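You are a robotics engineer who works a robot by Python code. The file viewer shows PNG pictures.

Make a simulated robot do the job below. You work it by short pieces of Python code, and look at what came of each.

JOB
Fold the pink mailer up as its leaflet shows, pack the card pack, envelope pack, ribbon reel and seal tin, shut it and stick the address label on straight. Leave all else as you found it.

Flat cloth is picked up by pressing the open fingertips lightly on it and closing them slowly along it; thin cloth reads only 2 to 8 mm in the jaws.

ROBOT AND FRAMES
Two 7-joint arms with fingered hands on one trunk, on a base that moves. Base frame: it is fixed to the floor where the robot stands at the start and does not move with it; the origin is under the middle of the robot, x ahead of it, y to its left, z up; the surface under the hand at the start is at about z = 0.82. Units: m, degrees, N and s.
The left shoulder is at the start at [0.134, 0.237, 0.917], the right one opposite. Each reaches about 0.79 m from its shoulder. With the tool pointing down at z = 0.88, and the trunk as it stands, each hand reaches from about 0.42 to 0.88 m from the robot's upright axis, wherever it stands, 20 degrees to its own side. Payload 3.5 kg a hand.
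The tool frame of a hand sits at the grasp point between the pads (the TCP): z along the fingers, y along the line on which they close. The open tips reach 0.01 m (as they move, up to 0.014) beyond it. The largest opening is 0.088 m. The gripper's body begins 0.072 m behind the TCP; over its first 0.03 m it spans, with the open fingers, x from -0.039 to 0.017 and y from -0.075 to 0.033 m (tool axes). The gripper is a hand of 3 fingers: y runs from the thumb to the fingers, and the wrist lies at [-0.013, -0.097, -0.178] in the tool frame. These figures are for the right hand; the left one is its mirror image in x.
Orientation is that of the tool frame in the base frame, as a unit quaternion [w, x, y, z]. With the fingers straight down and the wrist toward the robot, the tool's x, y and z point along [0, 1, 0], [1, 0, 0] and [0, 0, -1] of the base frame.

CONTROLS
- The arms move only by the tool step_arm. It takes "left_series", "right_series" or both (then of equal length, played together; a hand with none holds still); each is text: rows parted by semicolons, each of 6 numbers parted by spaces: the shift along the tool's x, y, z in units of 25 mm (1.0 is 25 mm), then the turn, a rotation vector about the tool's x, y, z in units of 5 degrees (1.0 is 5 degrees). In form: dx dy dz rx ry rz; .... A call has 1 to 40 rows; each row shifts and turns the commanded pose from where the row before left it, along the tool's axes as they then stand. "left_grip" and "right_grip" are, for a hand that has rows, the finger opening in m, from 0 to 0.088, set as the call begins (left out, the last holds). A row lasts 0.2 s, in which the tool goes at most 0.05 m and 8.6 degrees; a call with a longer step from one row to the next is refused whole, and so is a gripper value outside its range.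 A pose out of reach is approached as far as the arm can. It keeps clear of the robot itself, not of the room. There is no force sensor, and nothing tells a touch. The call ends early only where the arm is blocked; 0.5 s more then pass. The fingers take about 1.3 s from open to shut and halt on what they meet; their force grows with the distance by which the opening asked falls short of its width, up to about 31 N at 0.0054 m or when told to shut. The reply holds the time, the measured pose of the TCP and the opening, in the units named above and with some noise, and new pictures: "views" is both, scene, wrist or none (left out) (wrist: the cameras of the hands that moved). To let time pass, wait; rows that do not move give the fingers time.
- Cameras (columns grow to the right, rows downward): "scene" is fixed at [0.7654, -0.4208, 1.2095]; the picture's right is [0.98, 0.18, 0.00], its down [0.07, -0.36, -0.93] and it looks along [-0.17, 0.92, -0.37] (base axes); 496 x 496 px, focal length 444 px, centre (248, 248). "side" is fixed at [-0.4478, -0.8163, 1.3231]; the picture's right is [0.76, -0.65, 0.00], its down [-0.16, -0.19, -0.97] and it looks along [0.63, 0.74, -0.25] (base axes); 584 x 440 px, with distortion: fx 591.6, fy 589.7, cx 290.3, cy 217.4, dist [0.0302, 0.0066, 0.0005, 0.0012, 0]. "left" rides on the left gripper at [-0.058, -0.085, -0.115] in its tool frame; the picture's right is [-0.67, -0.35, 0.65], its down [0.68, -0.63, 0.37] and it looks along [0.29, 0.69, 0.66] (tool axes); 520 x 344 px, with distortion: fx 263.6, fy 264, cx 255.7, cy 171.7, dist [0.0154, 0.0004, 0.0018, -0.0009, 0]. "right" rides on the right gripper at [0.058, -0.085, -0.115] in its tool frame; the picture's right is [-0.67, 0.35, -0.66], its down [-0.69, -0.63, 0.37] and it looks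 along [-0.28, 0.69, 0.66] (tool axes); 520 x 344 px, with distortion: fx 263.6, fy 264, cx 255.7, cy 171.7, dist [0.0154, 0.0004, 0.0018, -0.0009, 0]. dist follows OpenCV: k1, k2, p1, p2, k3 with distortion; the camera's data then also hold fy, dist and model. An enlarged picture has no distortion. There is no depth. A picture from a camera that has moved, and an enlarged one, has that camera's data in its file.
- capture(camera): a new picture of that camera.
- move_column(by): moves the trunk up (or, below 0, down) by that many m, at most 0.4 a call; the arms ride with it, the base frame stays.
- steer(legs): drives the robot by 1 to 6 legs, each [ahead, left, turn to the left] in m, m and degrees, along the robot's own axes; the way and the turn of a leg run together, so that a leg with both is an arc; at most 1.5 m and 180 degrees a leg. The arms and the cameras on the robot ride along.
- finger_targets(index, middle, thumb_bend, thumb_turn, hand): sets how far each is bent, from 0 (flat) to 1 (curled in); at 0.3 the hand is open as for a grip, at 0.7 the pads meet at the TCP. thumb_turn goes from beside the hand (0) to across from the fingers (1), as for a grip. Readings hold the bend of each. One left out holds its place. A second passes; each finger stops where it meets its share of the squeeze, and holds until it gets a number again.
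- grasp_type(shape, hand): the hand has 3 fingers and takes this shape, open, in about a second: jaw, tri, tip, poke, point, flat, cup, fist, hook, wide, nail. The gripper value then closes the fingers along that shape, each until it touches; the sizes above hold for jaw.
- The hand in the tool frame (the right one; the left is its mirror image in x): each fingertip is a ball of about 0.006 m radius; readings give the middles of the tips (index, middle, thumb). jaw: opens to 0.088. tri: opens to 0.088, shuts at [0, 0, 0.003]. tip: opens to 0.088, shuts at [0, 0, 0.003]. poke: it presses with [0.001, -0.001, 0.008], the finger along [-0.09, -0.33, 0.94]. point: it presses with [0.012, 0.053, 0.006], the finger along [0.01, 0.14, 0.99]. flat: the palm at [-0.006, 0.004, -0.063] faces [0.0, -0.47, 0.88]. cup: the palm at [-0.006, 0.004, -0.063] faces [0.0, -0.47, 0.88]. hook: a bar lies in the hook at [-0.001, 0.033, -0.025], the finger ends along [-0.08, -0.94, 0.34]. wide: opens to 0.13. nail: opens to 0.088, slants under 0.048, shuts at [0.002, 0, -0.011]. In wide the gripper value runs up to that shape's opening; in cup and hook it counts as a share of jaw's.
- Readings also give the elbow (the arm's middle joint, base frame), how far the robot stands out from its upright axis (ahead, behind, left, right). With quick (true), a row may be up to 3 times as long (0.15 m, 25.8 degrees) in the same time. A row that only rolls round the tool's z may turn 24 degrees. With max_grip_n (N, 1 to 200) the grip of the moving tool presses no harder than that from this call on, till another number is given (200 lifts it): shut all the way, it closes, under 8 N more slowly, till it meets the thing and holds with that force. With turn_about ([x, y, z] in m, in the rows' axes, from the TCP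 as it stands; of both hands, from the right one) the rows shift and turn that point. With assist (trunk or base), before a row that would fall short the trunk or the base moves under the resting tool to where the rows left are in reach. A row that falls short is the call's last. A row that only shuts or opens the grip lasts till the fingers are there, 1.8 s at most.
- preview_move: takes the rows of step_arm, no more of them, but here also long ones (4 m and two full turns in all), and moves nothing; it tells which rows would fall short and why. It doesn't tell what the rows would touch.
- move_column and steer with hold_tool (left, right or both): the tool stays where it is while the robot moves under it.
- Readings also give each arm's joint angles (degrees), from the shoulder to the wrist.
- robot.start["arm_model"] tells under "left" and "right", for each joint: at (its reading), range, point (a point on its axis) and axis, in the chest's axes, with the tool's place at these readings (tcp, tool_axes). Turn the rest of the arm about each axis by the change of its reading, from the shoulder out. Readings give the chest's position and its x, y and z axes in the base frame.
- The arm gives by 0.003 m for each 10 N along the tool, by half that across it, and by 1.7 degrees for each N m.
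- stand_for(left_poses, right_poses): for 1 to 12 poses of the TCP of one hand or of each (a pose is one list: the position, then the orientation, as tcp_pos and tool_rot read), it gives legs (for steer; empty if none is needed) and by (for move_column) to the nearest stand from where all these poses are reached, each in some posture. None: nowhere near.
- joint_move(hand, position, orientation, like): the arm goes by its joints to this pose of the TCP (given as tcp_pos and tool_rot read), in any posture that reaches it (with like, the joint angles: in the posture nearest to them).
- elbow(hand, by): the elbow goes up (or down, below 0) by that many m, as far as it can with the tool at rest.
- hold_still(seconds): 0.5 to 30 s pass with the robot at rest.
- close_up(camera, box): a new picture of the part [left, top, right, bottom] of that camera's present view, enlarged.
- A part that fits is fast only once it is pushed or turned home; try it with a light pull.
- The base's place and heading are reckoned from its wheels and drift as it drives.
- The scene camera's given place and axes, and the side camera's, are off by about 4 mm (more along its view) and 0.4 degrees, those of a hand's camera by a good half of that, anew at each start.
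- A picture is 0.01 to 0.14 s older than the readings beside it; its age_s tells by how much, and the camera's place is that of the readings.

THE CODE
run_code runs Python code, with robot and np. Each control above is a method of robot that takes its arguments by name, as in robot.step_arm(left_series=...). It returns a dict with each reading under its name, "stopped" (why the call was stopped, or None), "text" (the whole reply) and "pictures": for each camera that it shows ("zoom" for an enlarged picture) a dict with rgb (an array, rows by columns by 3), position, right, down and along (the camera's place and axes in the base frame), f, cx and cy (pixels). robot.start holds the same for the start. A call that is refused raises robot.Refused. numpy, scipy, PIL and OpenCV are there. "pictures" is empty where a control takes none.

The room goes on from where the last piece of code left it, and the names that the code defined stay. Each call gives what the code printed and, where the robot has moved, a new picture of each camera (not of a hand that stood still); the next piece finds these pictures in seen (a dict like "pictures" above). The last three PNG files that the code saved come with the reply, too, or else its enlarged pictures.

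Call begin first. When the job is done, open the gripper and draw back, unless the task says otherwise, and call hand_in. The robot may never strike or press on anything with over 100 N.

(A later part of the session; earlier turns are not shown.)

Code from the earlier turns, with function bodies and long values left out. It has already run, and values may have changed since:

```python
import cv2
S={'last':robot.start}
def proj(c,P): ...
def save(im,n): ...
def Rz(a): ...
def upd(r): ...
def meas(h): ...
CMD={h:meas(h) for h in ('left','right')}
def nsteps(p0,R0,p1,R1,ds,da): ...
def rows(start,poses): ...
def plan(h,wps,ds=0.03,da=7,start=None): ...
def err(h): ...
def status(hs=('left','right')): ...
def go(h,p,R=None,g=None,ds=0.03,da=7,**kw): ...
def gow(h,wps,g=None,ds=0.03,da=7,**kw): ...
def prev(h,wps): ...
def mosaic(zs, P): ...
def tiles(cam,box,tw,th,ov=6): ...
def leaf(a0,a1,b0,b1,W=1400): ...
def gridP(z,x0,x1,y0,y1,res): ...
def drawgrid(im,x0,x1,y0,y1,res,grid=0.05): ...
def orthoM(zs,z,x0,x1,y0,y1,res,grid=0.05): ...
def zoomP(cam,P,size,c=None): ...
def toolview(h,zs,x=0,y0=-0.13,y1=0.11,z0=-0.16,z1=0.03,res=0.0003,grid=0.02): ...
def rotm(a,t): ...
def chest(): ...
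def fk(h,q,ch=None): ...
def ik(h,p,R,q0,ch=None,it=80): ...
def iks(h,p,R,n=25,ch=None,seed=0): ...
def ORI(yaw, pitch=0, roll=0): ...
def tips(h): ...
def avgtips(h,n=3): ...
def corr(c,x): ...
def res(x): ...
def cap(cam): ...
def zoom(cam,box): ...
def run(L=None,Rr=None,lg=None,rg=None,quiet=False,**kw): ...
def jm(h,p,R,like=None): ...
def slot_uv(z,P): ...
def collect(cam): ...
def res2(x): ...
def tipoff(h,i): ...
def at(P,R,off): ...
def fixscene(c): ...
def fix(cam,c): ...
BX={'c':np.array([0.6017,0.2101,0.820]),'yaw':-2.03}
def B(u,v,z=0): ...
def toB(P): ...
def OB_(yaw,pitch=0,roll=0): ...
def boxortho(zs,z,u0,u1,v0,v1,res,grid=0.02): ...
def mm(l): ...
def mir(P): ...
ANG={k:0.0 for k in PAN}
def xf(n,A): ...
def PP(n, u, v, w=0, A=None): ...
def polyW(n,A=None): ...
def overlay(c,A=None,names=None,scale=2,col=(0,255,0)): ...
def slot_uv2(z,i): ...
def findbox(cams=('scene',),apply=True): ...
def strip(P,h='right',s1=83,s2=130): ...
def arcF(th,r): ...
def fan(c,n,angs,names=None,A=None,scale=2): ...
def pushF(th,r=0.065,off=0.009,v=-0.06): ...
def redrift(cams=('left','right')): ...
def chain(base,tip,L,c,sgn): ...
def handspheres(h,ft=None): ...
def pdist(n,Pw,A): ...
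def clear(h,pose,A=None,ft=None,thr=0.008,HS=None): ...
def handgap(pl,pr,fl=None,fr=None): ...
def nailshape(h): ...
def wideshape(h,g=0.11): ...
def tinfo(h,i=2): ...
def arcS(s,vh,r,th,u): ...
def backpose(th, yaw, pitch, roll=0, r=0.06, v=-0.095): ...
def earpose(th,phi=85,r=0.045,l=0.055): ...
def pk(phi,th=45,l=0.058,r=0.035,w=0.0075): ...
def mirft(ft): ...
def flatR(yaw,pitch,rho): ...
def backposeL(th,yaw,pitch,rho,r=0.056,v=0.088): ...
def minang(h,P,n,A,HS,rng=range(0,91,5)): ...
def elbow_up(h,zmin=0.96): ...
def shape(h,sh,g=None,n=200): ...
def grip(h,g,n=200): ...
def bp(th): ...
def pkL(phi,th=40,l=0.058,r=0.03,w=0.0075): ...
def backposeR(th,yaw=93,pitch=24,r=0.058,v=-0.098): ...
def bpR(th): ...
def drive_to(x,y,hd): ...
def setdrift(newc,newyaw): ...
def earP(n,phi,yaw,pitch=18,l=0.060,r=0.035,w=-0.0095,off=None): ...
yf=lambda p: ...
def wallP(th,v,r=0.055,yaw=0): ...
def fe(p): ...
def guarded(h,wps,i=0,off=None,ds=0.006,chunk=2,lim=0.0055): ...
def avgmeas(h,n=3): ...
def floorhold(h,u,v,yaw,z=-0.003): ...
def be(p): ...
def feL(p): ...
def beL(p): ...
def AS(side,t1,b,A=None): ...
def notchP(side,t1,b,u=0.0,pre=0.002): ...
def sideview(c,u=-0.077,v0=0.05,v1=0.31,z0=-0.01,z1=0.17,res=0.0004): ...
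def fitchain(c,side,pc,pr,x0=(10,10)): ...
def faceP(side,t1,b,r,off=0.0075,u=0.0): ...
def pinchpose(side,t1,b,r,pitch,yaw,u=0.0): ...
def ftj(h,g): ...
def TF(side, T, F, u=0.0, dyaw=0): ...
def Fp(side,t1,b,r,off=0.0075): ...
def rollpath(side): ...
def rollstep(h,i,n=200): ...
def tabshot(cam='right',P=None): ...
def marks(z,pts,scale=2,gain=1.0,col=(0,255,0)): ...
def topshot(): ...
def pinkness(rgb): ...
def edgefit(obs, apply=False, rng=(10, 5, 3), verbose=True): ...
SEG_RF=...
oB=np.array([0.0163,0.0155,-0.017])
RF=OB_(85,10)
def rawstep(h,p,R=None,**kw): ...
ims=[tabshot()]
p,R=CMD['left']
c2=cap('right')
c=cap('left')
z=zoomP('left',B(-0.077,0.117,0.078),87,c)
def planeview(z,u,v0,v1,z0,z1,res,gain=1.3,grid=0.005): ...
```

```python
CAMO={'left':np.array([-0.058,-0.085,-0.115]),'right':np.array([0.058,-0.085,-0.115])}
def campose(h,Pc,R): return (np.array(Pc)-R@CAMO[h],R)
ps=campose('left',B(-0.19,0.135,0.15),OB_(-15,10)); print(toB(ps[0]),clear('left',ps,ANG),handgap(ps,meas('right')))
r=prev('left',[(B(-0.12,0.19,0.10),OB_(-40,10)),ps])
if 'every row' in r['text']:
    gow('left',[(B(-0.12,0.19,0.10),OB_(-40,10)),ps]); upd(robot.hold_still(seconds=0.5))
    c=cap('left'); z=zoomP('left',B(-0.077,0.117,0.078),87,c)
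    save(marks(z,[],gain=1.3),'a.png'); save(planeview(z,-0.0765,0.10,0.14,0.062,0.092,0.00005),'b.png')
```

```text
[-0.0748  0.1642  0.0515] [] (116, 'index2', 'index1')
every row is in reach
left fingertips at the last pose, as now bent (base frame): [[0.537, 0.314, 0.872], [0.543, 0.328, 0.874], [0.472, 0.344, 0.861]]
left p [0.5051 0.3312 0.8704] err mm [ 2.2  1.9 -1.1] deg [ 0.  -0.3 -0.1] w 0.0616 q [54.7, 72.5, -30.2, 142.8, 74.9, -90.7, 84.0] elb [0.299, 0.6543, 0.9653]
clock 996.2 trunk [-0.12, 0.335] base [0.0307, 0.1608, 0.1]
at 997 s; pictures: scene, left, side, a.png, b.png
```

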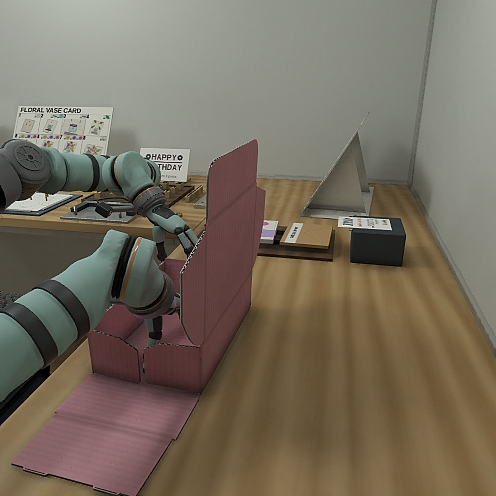

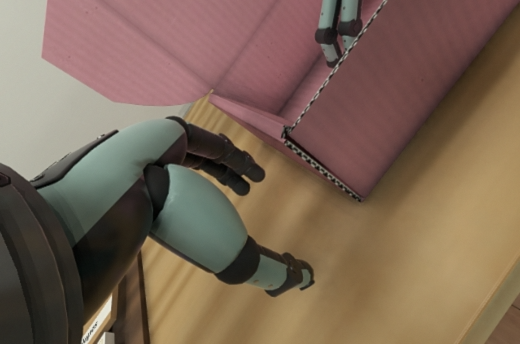

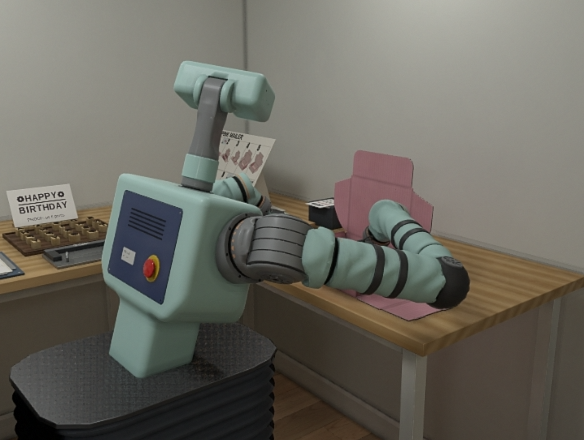

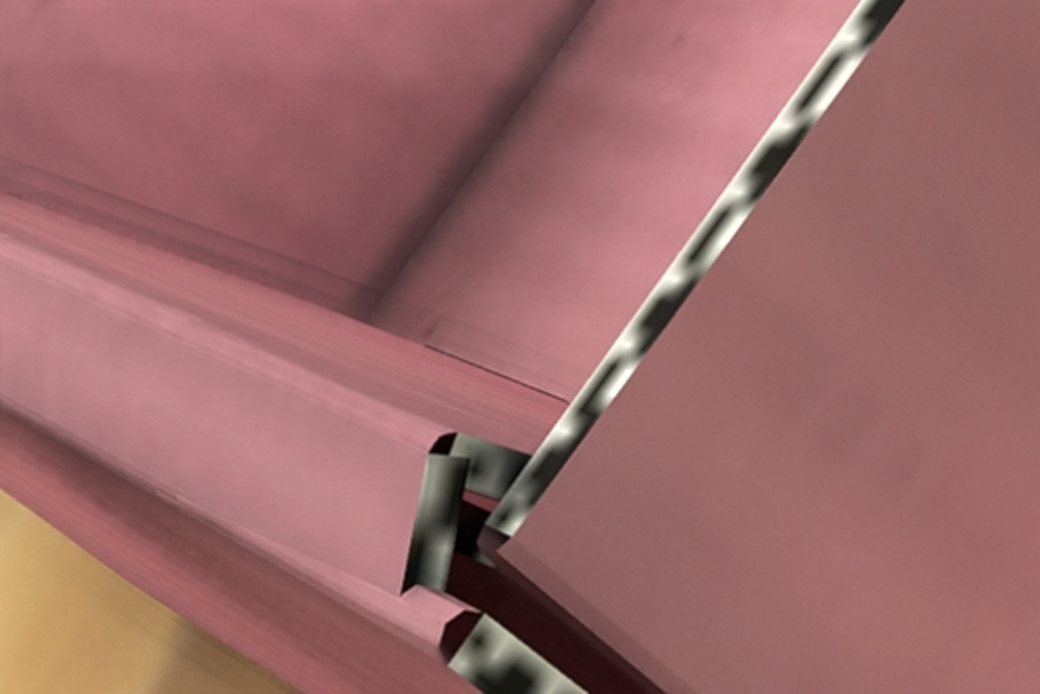

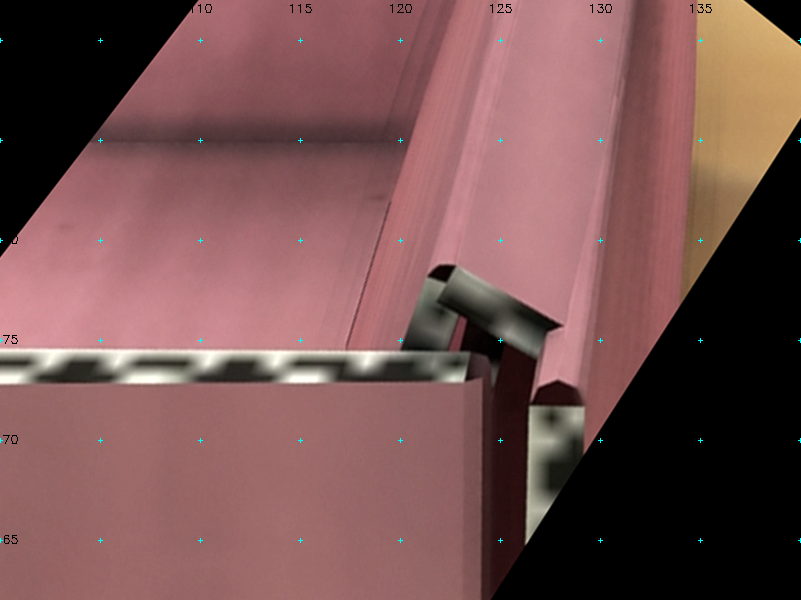

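```python
SEG_FW=[((-0.0815,-0.115,0.0012),(-0.0815,0.115,0.0012),(-0.0815,0,0.04))]
SEG_LB=[((-0.081,0.1215,0.0012),(0.081,0.1215,0.0012),(0,0.1215,0.04))]
cA=c
gow('left',[(B(-0.10,0.19,0.12),OB_(-40,10)),(B(-0.01,0.17,0.12),OB_(-90,0))],quiet=True)
shape('left','fist'); FT_FISTL=S['last']['left_fingertips']; print(FT_FISTL)
c=cap('left'); cs=cap('scene')
edgefit([(cA,SEG_FW),(c,SEG_LB)]); edgefit([(cs,SEG_RF)]); edgefit([(cA,SEG_FW),(c,SEG_LB),(cs,SEG_RF)],apply=True)
ANG.update({'sideL':87,'stripL':63,'rollL':100})
save(overlay(c,ANG,['base','sideL','stripL','front']),'a.png')
oBL=np.array([-0.0163,0.0155,-0.017])
def peakpose(side,t1,Rc,u=0.0,tang=0.0065,off=None):
    s=1 if side=='L' else -1; t=np.radians(t1)
    v=0.120+Rc*np.cos(t)-tang*np.sin(t); zz=0.0015+Rc*np.sin(t)+tang*np.cos(t)
    return at(B(u,s*v,zz),OB_(-90*s,-5+(90-t1)),oBL if off is None else off)
for t1,b2 in [(87,100),(80,75),(70,55),(60,50)]:
    A=dict(ANG); A.update({'sideL':t1,'stripL':65,'rollL':b2}); ps=peakpose('L',t1,0.085,-0.015)
    print(t1,clear('left',ps,A),handgap(ps,meas('right')))
r=prev('left',[peakpose('L',t1,0.08,-0.015) for t1 in (87,75,60)])
```

```text
[[-0.0046, -0.0038, -0.0483], [0.0089, -0.0056, -0.047], [-0.0166, 0.0145, -0.0156]]
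edgefit n 22 shift mm [-0.3  2.8] dyaw -0.32 med res 0.03
edgefit n 69 shift mm [-2.2  5.5] dyaw 0.26 med res 0.33
edgefit n 90 shift mm [-1.5  3. ] dyaw 0.0 med res 0.36
{'c': array([0.56  , 0.1616, 0.82  ]), 'yaw': np.float64(-5.556522859373404)}
87 ['sideL-thumb2 -1i', 'stripL-thumb2 -6o', 'rollL-thumb2 -5i'] (79, 'middle0', 'middle0')
80 ['sideL-thumb2 -1i', 'stripL-thumb2 -6o', 'rollL-thumb2 -5o'] (90, 'middle0', 'middle0')
70 ['sideL-thumb2 -1i', 'stripL-thumb2 -6o', 'rollL-thumb2 -6o'] (104, 'middle0', 'middle0')
60 ['sideL-thumb2 -1i', 'stripL-thumb2 -6o', 'rollL-thumb2 -5o'] (117, 'middle0', 'middle0')
every row is in reach
left fingertips at the last pose, as now bent (base frame): [[0.577, 0.348, 0.913], [0.591, 0.348, 0.912], [0.563, 0.318, 0.892]]
at 1002 s; pictures: scene, left, side, a.png
```

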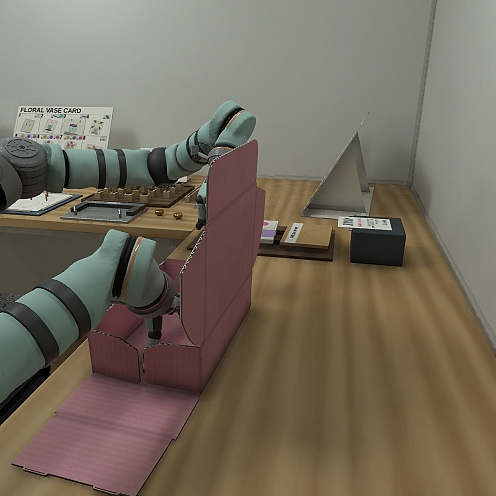

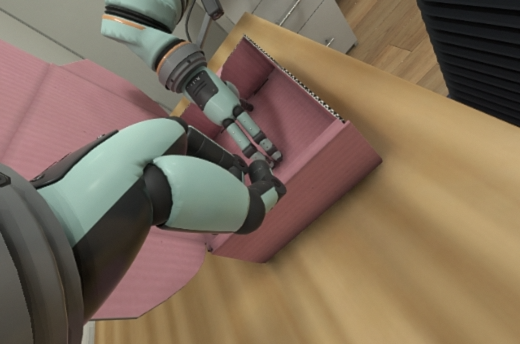

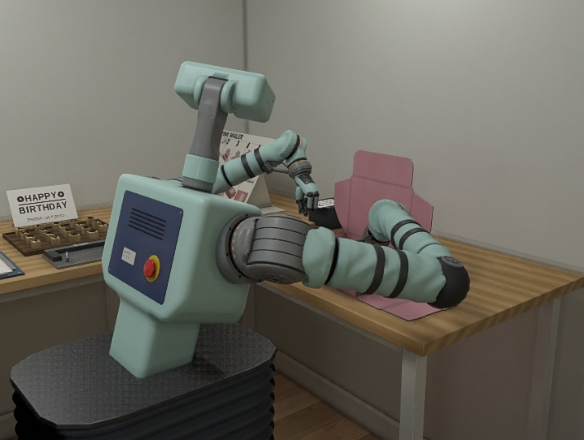

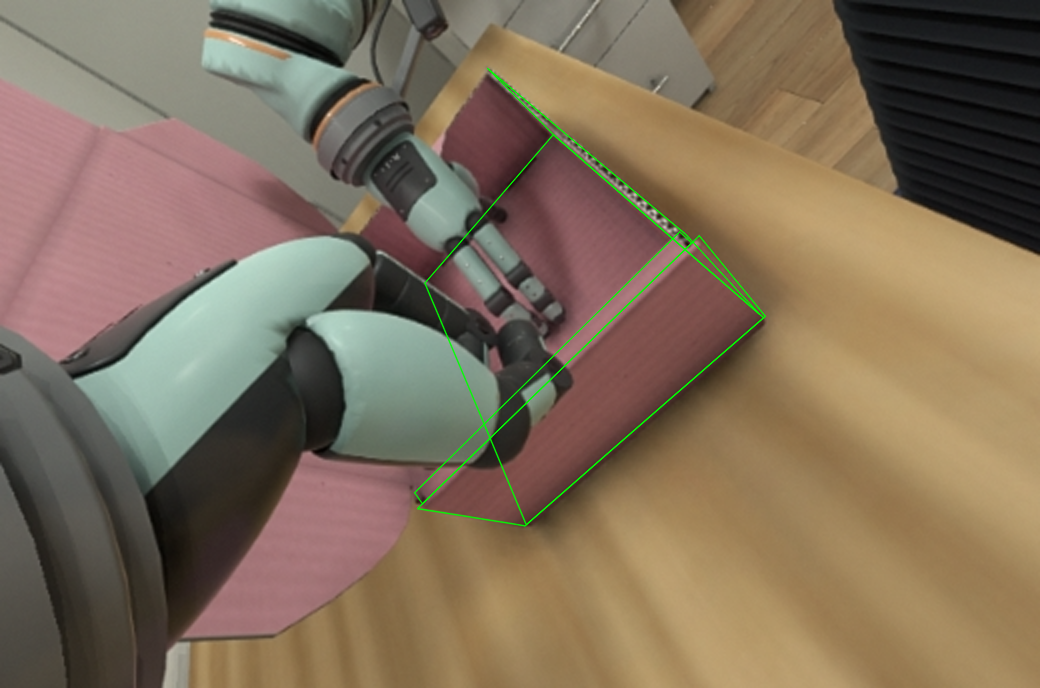

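```python
def wallframe(side,P,t1):
    p=toB(P); v=abs(p[1])-0.120; zz=p[2]-0.0015; t=np.radians(t1)
    return np.round(np.array([v*np.cos(t)+zz*np.sin(t),-v*np.sin(t)+zz*np.cos(t)])*1000,1)
gow('left',[peakpose('L',86.5,0.11,-0.015),peakpose('L',86.5,0.093,-0.015)],ds=0.012,quiet=True); tinfo('left')
for Rc in (0.087,0.083,0.0805):
    gow('left',[peakpose('L',86.5,Rc,-0.015)],ds=0.002,quiet=True); print(Rc,wallframe('L',tips('left')[2],86.5),np.round(err('left')[0]*1000,1),S['last']['left_fingertips'][2])
ims=[cap('right')['rgb'],cap('left')['rgb']]
for t1 in (83,79,75):
    gow('left',[peakpose('L',t1,0.0805,-0.015)],ds=0.002,da=1.5,quiet=True); print(t1,wallframe('L',tips('left')[2],t1),np.round(err('left')[0]*1000,1),S['last']['left_fingertips'][2])
ims+=[cap('right')['rgb'],cap('left')['rgb']]
save(np.vstack([np.hstack(ims[:2]),np.hstack(ims[2:])]),'a.png')
```

```text
left err [ 1.9  1.4 -2.4] [ 0.1 -0.4 -0.2] tipB [-13.7 121.9  90.8] [-0.0166, 0.0145, -0.0156]
0.087 [86.2  4.3] [ 2.2  1.7 -0.5] [-0.0164, 0.0153, -0.0168]
0.083 [85.7  5. ] [2.8 2.2 1.5] [-0.0163, 0.0163, -0.0182]
0.0805 [85.4  5.9] [2.6 2.2 3.6] [-0.0156, 0.0171, -0.0183]
83 [83.6  7.9] [0.8 0.5 2.9] [-0.0154, 0.0173, -0.0171]
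79 [79.8  4.2] [2.1 0.4 1.2] [-0.0161, 0.0138, -0.0148]
75 [79.7  3. ] [ 2.6  2.8 -0.5] [-0.0162, 0.0151, -0.016]
at 1010 s; pictures: scene, left, side, a.png
```

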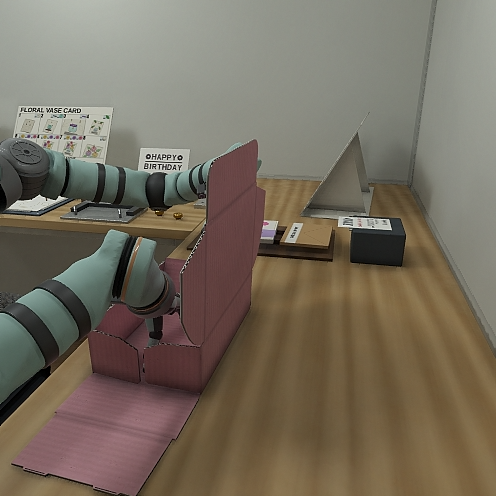

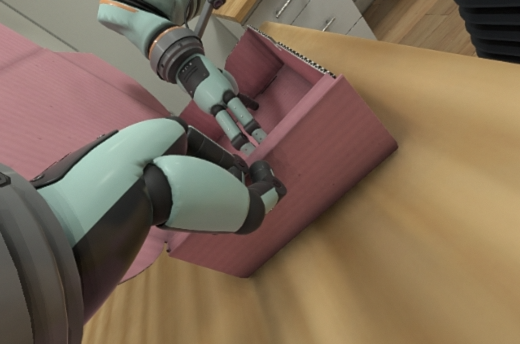

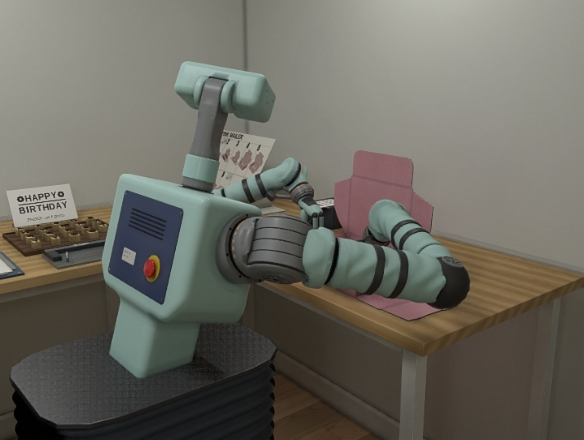

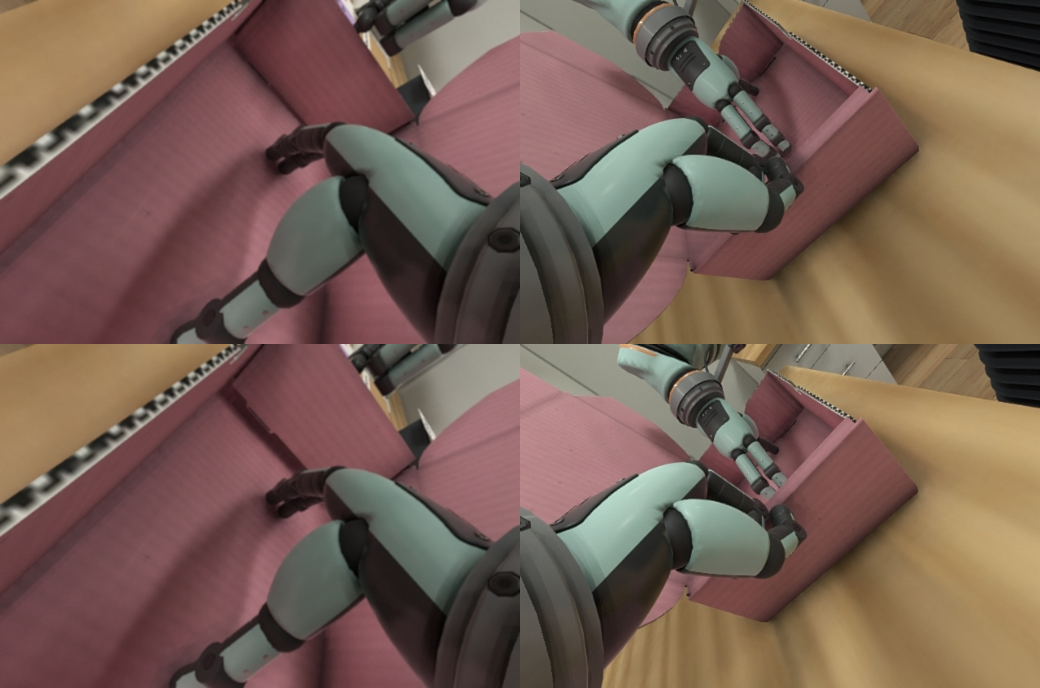

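```python
def section(side='L',via=True):
    s=1 if side=='L' else -1; h='left' if s>0 else 'right'
    ps=campose(h,B(-0.19,s*0.135,0.15),OB_(-15*s,10))
    gow(h,([(B(-0.10,s*0.19,0.11),OB_(-40*s,10))] if via else [])+[ps],quiet=True); upd(robot.hold_still(seconds=0.5))
    c=cap(h); z=zoomP(h,B(-0.077,s*0.119,0.076),100,c)
    return planeview(z,-0.0765,*( (0.095,0.145) if s>0 else (-0.145,-0.095)),0.060,0.092,0.0000625),c
gow('left',[peakpose('L',72,0.095,-0.015),(B(-0.02,0.17,0.13),OB_(-90,0))],quiet=True)
im,c=section(); save(im,'a.png'); save(cap('right')['rgb'],'b.png')
```

```text
at 1015 s; pictures: scene, left, side, a.png, b.png
```

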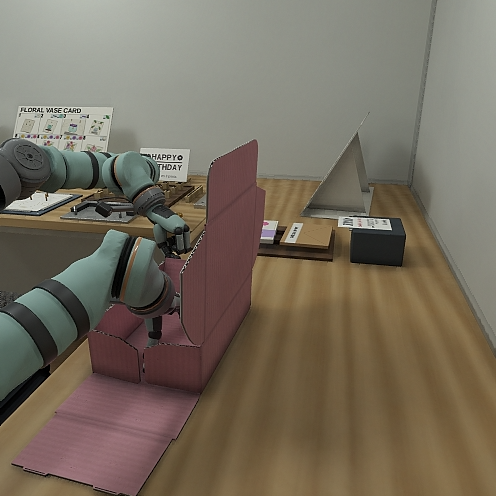

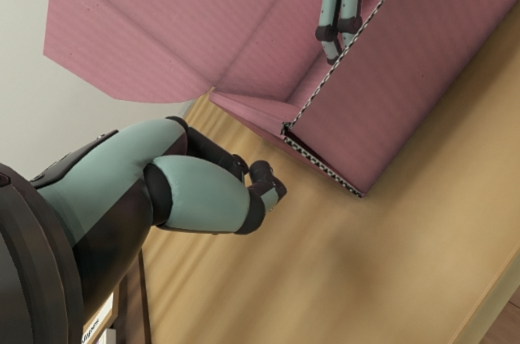

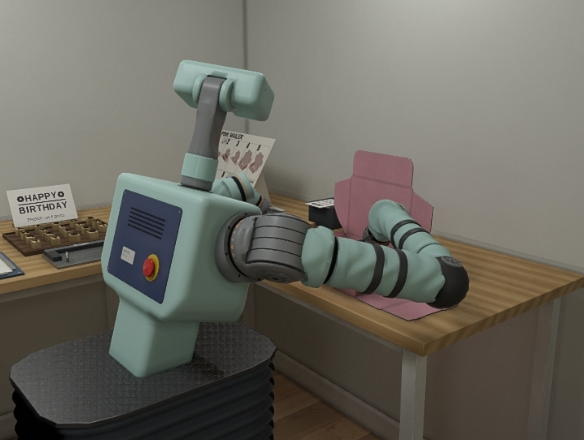

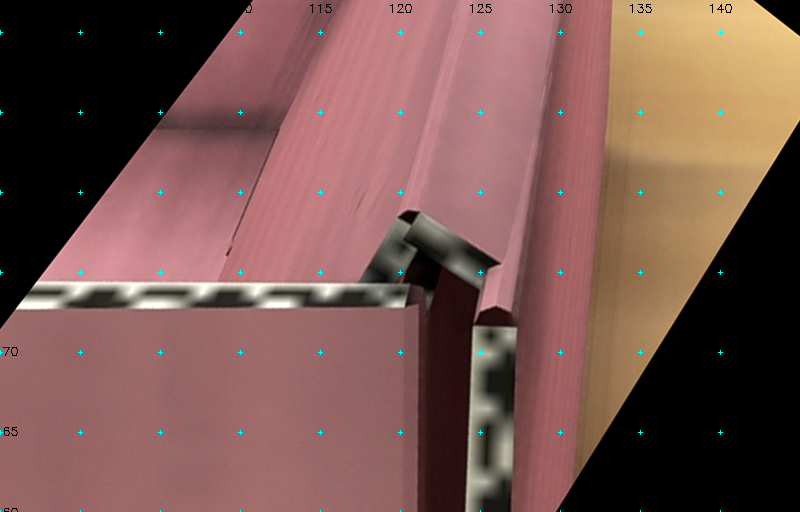

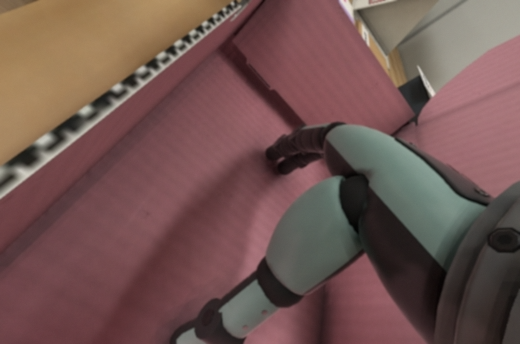

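```python
gow('left',[(B(-0.10,0.19,0.12),OB_(-40,10)),(B(-0.01,0.15,0.12),OB_(-90,0))],quiet=True)
shape('left','jaw',0.05); ft=np.array(S['last']['left_fingertips']); oFF=ft[:2].mean(0); print(oFF)
LB=np.array([0.002,0.002,-0.0018])
def hookpose(dth,rad,tan,u=-0.005,pitch=10):
    # hinge at (120.7,78) with the wall turned outward by dth; offsets along / across the wall
    t=np.radians(dth); Rm=np.array([[np.cos(t),np.sin(t)],[-np.sin(t),np.cos(t)]])
    q=np.array([0.120,0.0015])+Rm@np.array([0.0007-tan,0.0765+rad])
    return at(B(u,q[0],q[1])-LB,OB_(-90,pitch+dth),oFF)
gow('left',[hookpose(0,0.025,0.007),hookpose(0,0.010,0.007)],ds=0.01,quiet=True)
def fpos(h='left'): return np.round(toB(tips(h)[:2].mean(0))*1000,1)
ims=[]
for dth,rad,tan in [(0,0.004,0.0065),(0,0.001,0.0055),(2,0.001,0.0055),(4,0.001,0.0055),(6,0.001,0.0055),(9,0.001,0.006)]:
    ps=hookpose(dth,rad,tan); gow('left',[ps],ds=0.002,da=1.5,quiet=True)
    print(dth,'want',np.round(toB(ps[0]+ps[1]@oFF+LB)*1000,1),'is',fpos(),np.round(err('left')[0]*1000,1))
    ims.append(cap('right')['rgb'][:200,200:460])
save(np.vstack([np.hstack(ims[:3]),np.hstack(ims[3:])]),'a.png')
```

```text
[0.0023 0.0307 0.0031]
0 want [ -5.  114.2  82. ] is [ -4.9 113.1  82.6] [ 2.4  0.7 -1.4]
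0 want [ -5.  115.2  79. ] is [ -5.7 113.3  81.1] [ 1.7  1.1 -0.3]
2 want [ -5.  117.9  79.1] is [ -4.5 114.7  81.2] [2.7 0.3 0.3]
4 want [ -5.  120.6  79.1] is [ -4.9 115.6  82.3] [ 1.7 -1.1  0.8]
6 want [ -5.  123.3  79.1] is [ -5.  118.2  83.4] [ 1.8 -2.3  1.9]
9 want [ -5.  126.9  78.9] is [ -6.3 123.   83.8] [ 0.7 -1.9  3. ]
at 1027 s; pictures: scene, left, side, a.png
```

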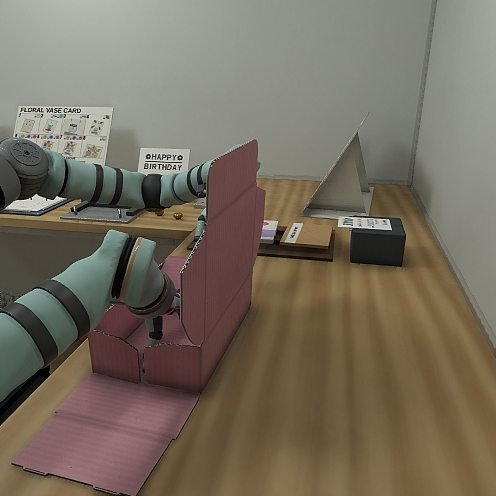

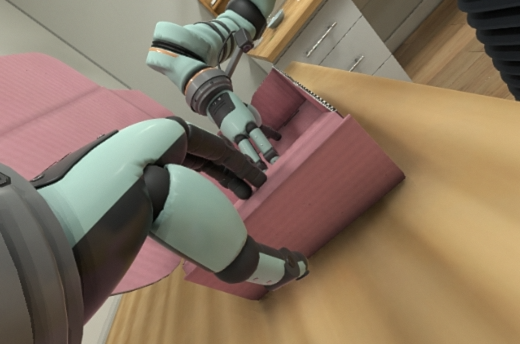

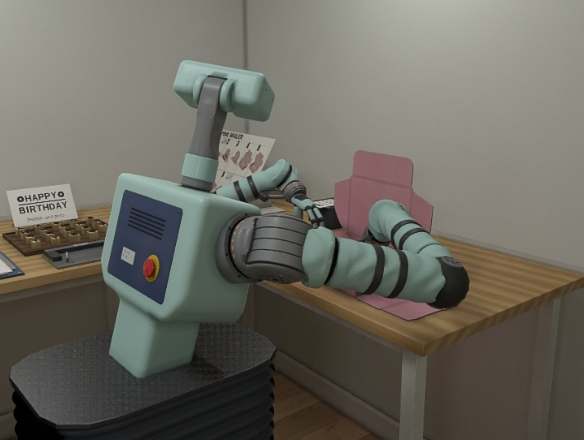

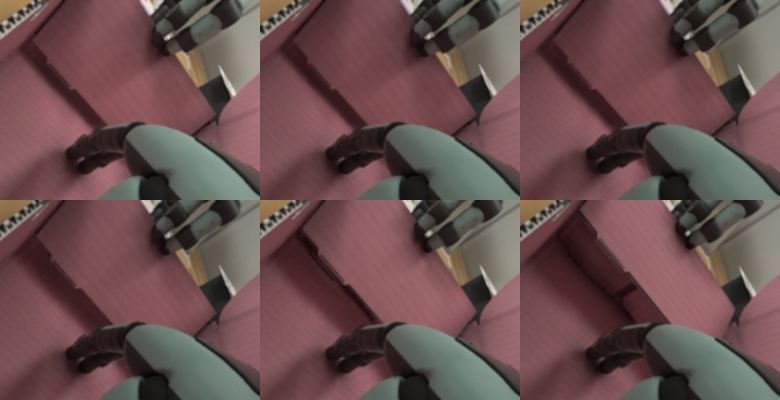

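```python
for dth,rad,tan in [(11,0.0,0.0065),(14,-0.001,0.007)]:
    ps=hookpose(dth,rad,tan); gow('left',[ps],ds=0.002,da=1.5,quiet=True)
    print(dth,'want',np.round(toB(ps[0]+ps[1]@oFF+LB)*1000,1),'is',fpos(),np.round(err('left')[0]*1000,1))
save(cap('right')['rgb'],'b.png')
gow('left',[hookpose(12,0.012,0.008)],ds=0.003,quiet=True)
gow('left',[hookpose(12,0.05,0.008)],quiet=True)
im,c=section(); save(im,'a.png'); save(cap('right')['rgb'],'c.png')
```

```text
11 want [ -5.  128.9  77.7] is [ -6.1 126.9  84.9] [ 1.5 -0.6  4.7]
14 want [ -5.  132.2  76.3] is [ -6.  129.2  84.3] [ 0.9 -0.4  5.9]
at 1035 s; pictures: scene, left, side, b.png, a.png, c.png
```

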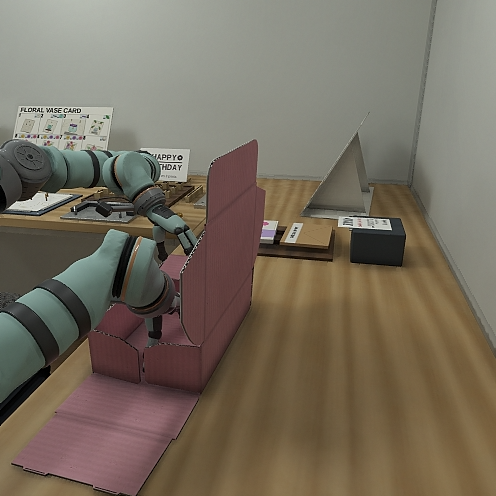

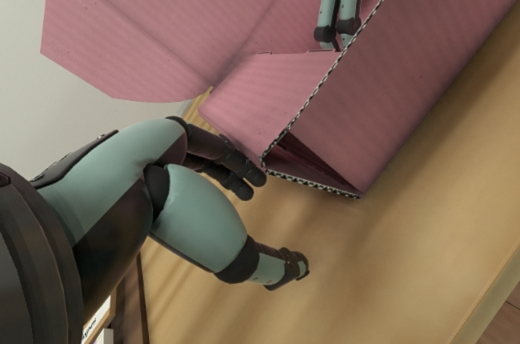

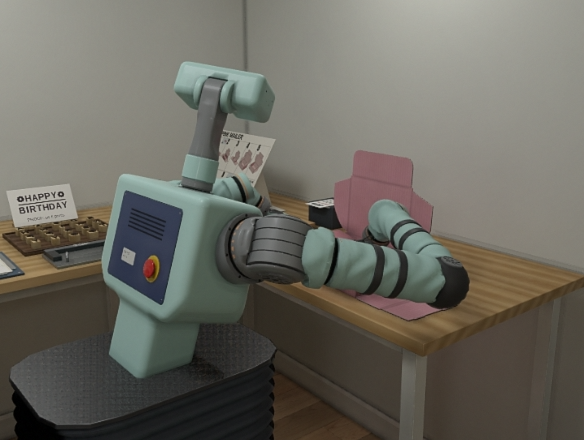

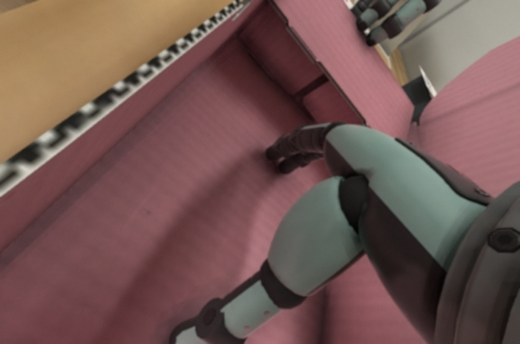

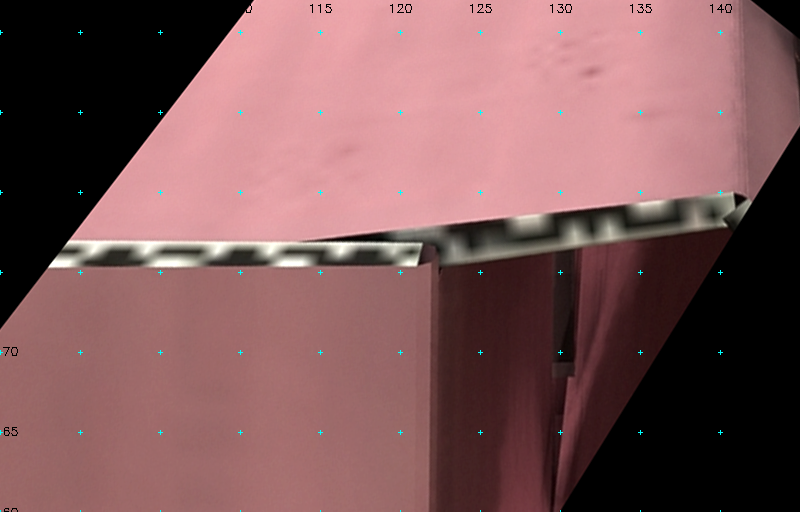

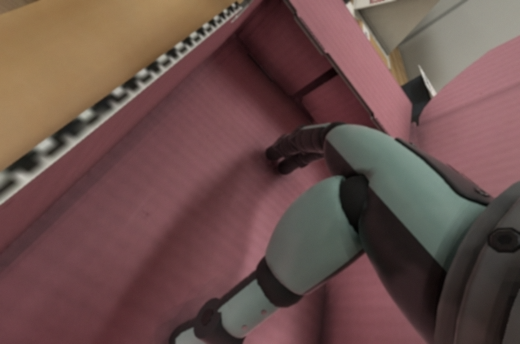

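```python
ps=campose('left',B(-0.19,0.165,0.15),OB_(-15,10)); gow('left',[ps],quiet=True); upd(robot.hold_still(seconds=0.5))
c=cap('left'); z=zoomP('left',B(-0.077,0.14,0.074),100,c)
save(planeview(z,-0.0765,0.115,0.165,0.058,0.090,0.0000625),'a.png')
```

```text
at 1036 s; pictures: scene, left, side, a.png
```

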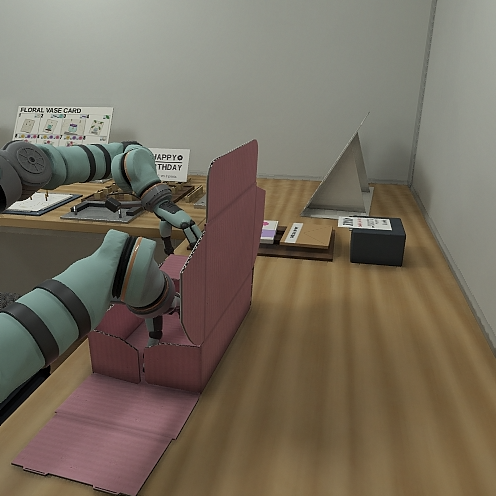

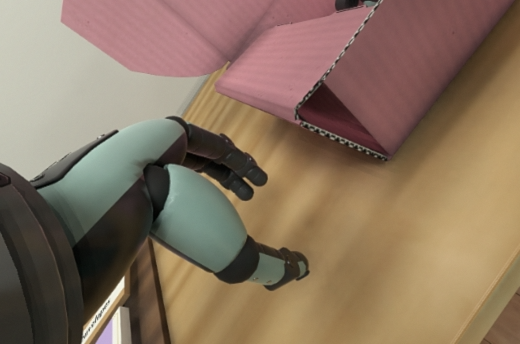

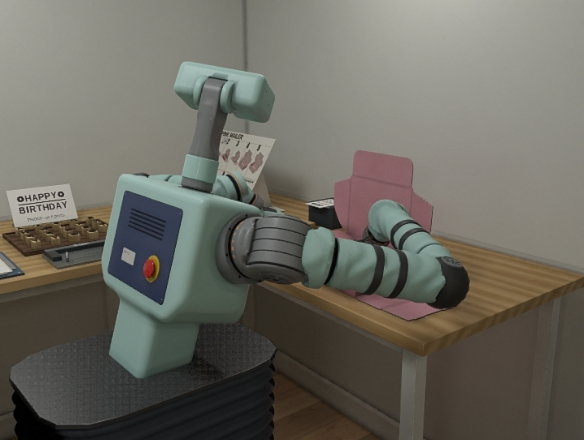

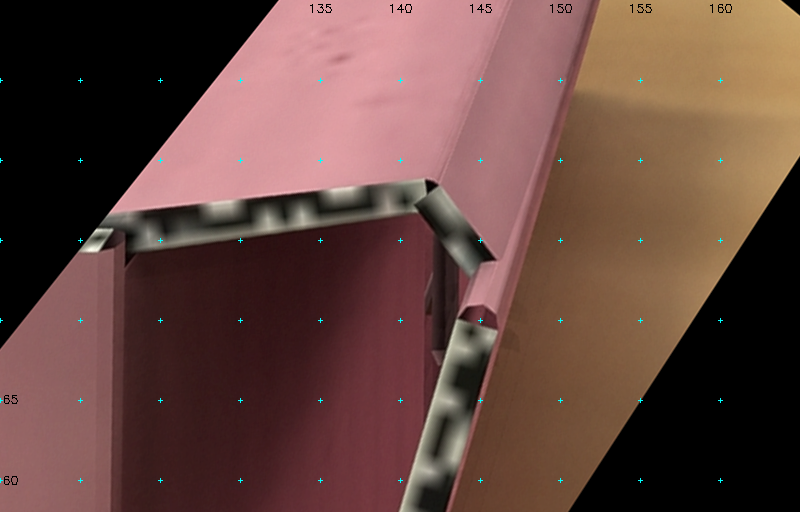

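```python
def rollpath2(side):
    out=[]
    for b,zT,r in [(110,0.055,0.044),(120,0.051,0.045),(130,0.047,0.046),(140,0.042,0.047),(150,0.037,0.048),(158,0.033,0.049),(166,0.029,0.050),(173,0.027,0.051),(180,0.026,0.052)]:
        out.append((89,b,np.array([0.1290,zT]),Fp(side,89.5,b,r)))
    return out
def mkW(side,RP,bias,u=0.0):
    W=[];GS=[]
    for t1,b,T,F in RP:
        ps,g,pi=TF(side,T,F,u); W.append((ps[0]-bias,ps[1])); GS.append(g)
    return W,GS
RP=rollpath2('L'); W,GS=mkW('L',RP,np.array([0.002,0.001,-0.0018]))
print(np.round(GS,3))
p1=TF('L',(0.160,0.062),(0.106,0.095))[0]; p2=TF('L',(0.131,0.058),(0.074,0.086))[0]
gow('left',[(B(-0.08,0.21,0.12),OB_(-40,10)),(p1[0]+[0,0.01,0.04],p1[1]),p1],g=GS[0],quiet=True)
gow('left',[p2],ds=0.006,da=3,quiet=True)
ims=[]
for i in range(0,6):
    if not rollstep('left',i): break
    if i>=2: ims.append(cap('right')['rgb'][:200,200:460])
save(np.hstack(ims),'a.png'); save(topshot(),'b.png')
```

```text
[0.049 0.047 0.043 0.039 0.033 0.028 0.022 0.017 0.01 ]
110 F [72.1 74.4] want [71.8 75.4] T [131.   53.8] want [129.  55.] err [ 2.7  2.  -2.2]
120 F [72.4 67.1] want [72.6 66.9] T [132.4  50. ] want [129.  51.] err [ 3.9  2.3 -1.5]
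130 F [75.  58.4] want [75.  58.6] T [131.7  46.7] want [129.  47.] err [ 2.1  1.5 -0.9]
140 F [79.  50.9] want [78.8 50.7] T [131.2  40.8] want [129.  42.] err [ 3.   1.9 -1. ]
150 F [98.5 42.4] want [84.1 43.5] T [128.   37.3] want [129.  37.] err [ 3.7  5.4 -2.6]
158 F [88.3 36.8] want [89.1 38.3] T [130.3  33.2] want [129.  33.] err [ 2.3  1.2 -1.4]
at 1050 s; pictures: scene, left, side, a.png, b.png
```

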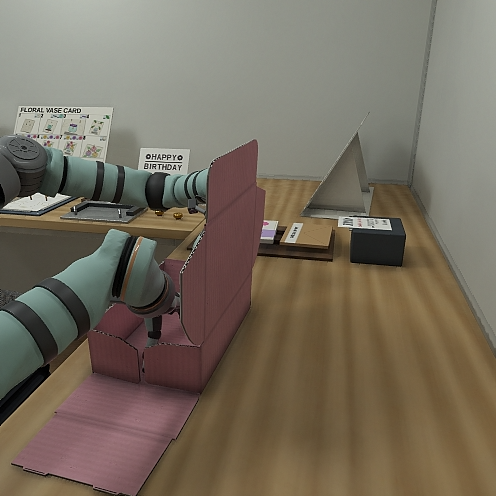

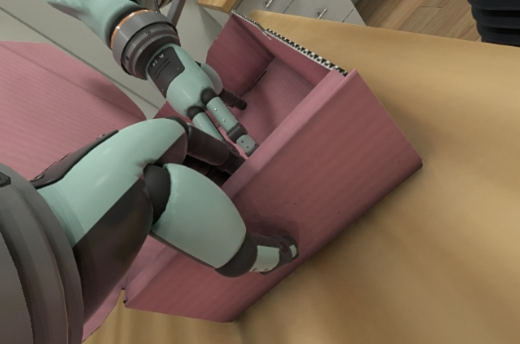

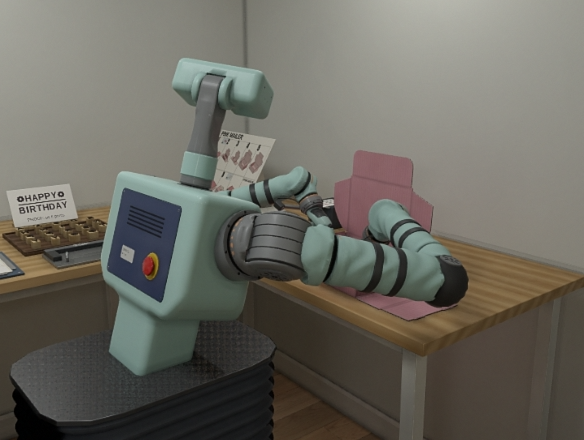

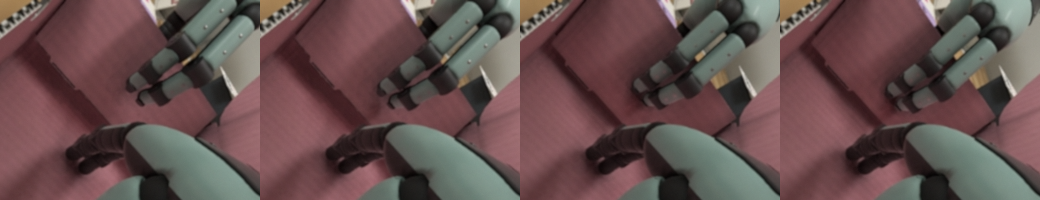

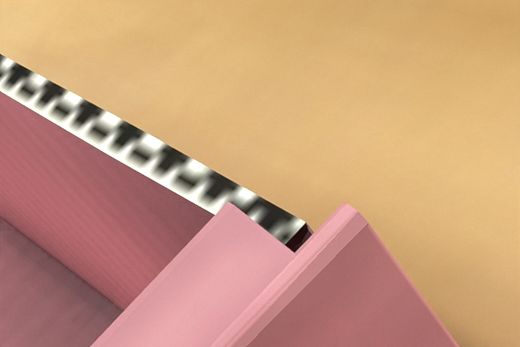

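```python
ims=[]
for i in range(6,9):
    if not rollstep('left',i): break
    ims.append(np.hstack([tabshot(),topshot()]))
grip('left',0.03,200); ims.append(np.hstack([tabshot(),topshot()]))
save(np.vstack(ims),'a.png')
```

```text
166 F [107.1  33.4] want [94.9 33.8] T [126.9  30.2] want [129.  29.] err [ 3.5  3.6 -2.4]
173 F [110.3  29.3] want [100.6  30.3] T [127.4  27.5] want [129.  27.] err [ 2.6  3.4 -3. ]
180 F [111.   26.1] want [106.7  27.6] T [127.5  26.3] want [129.  26.] err [ 3.1  3.5 -2.9]
at 1059 s; pictures: scene, left, side, a.png
```

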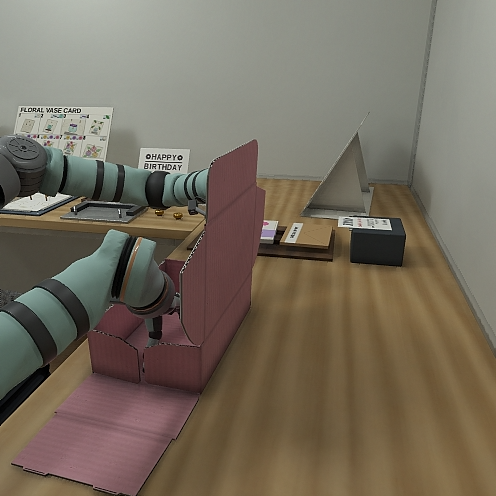

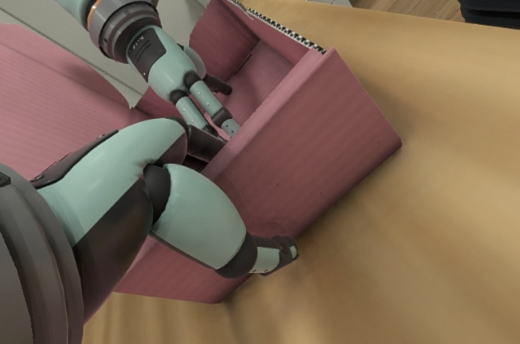

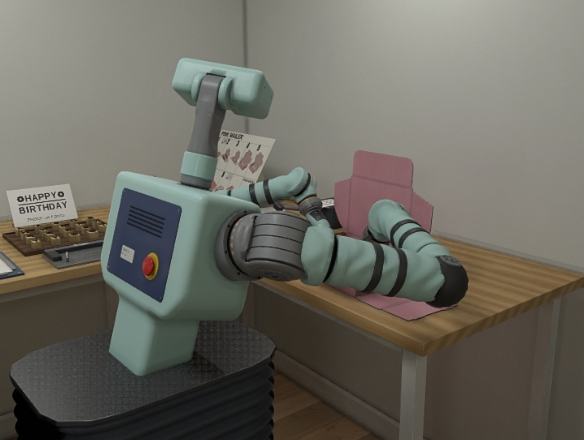

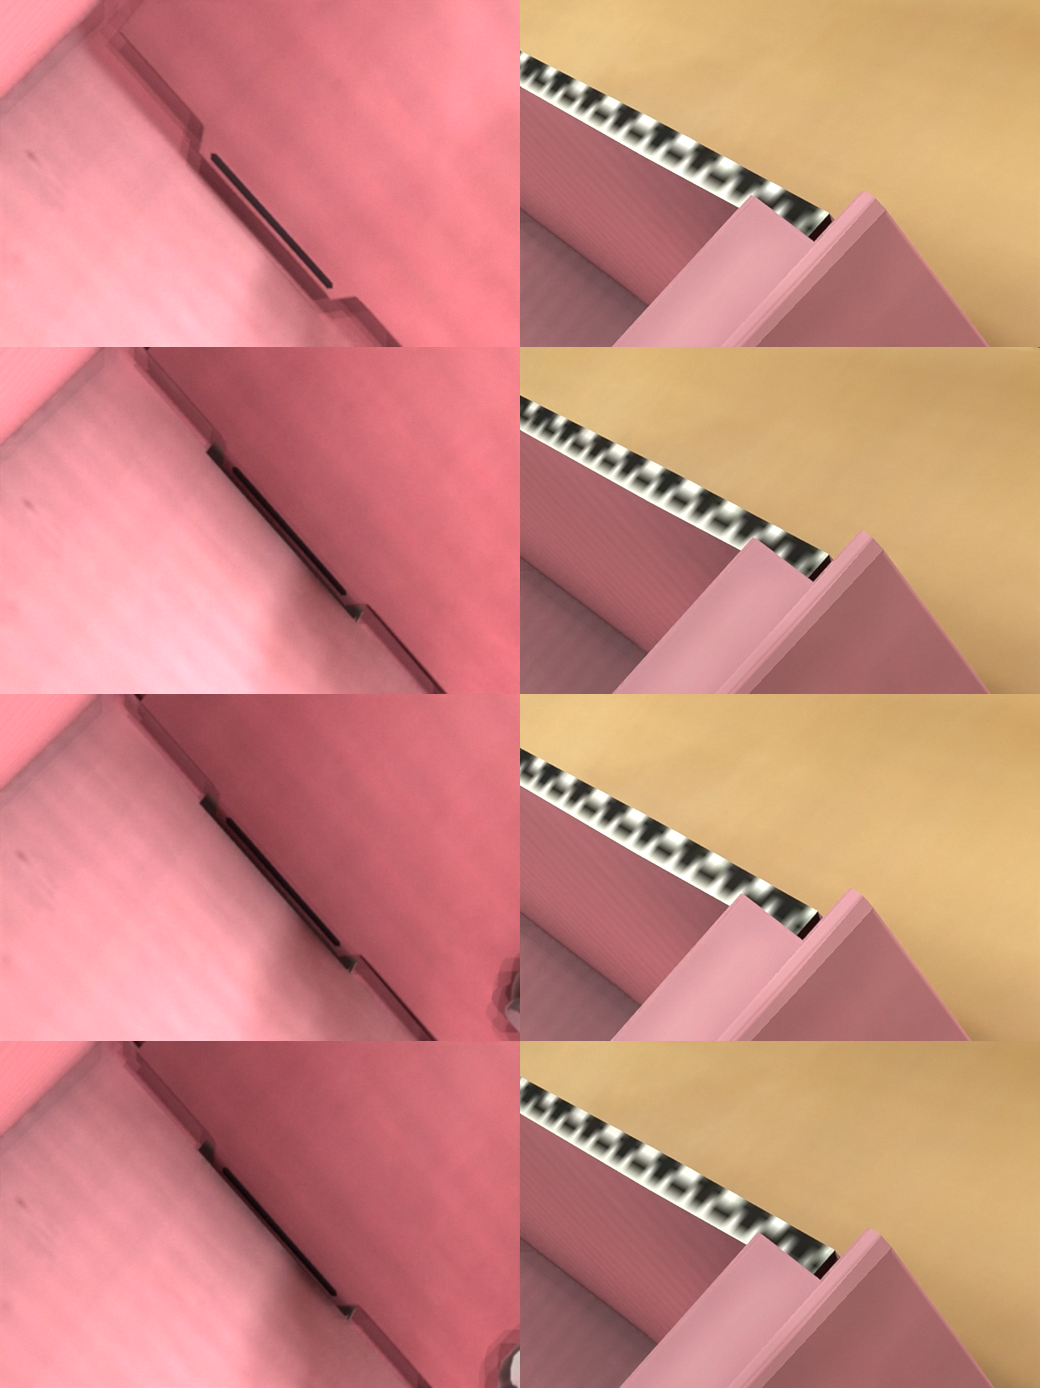

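```python
p,R=CMD['left']
gow('left',[(p+[0,0,0.03],R)],ds=0.008,g=0.045,quiet=True)
gow('left',[(p+[0,0,0.09],R)],ds=0.012,quiet=True)
im,c=section(); save(im,'a.png')
upd(robot.hold_still(seconds=3))
save(cv2.resize(tabshot(),None,fx=2,fy=2),'b.png'); save(cap('right')['rgb'],'c.png')
```

```text
at 1069 s; pictures: scene, left, side, a.png, b.png, c.png
```

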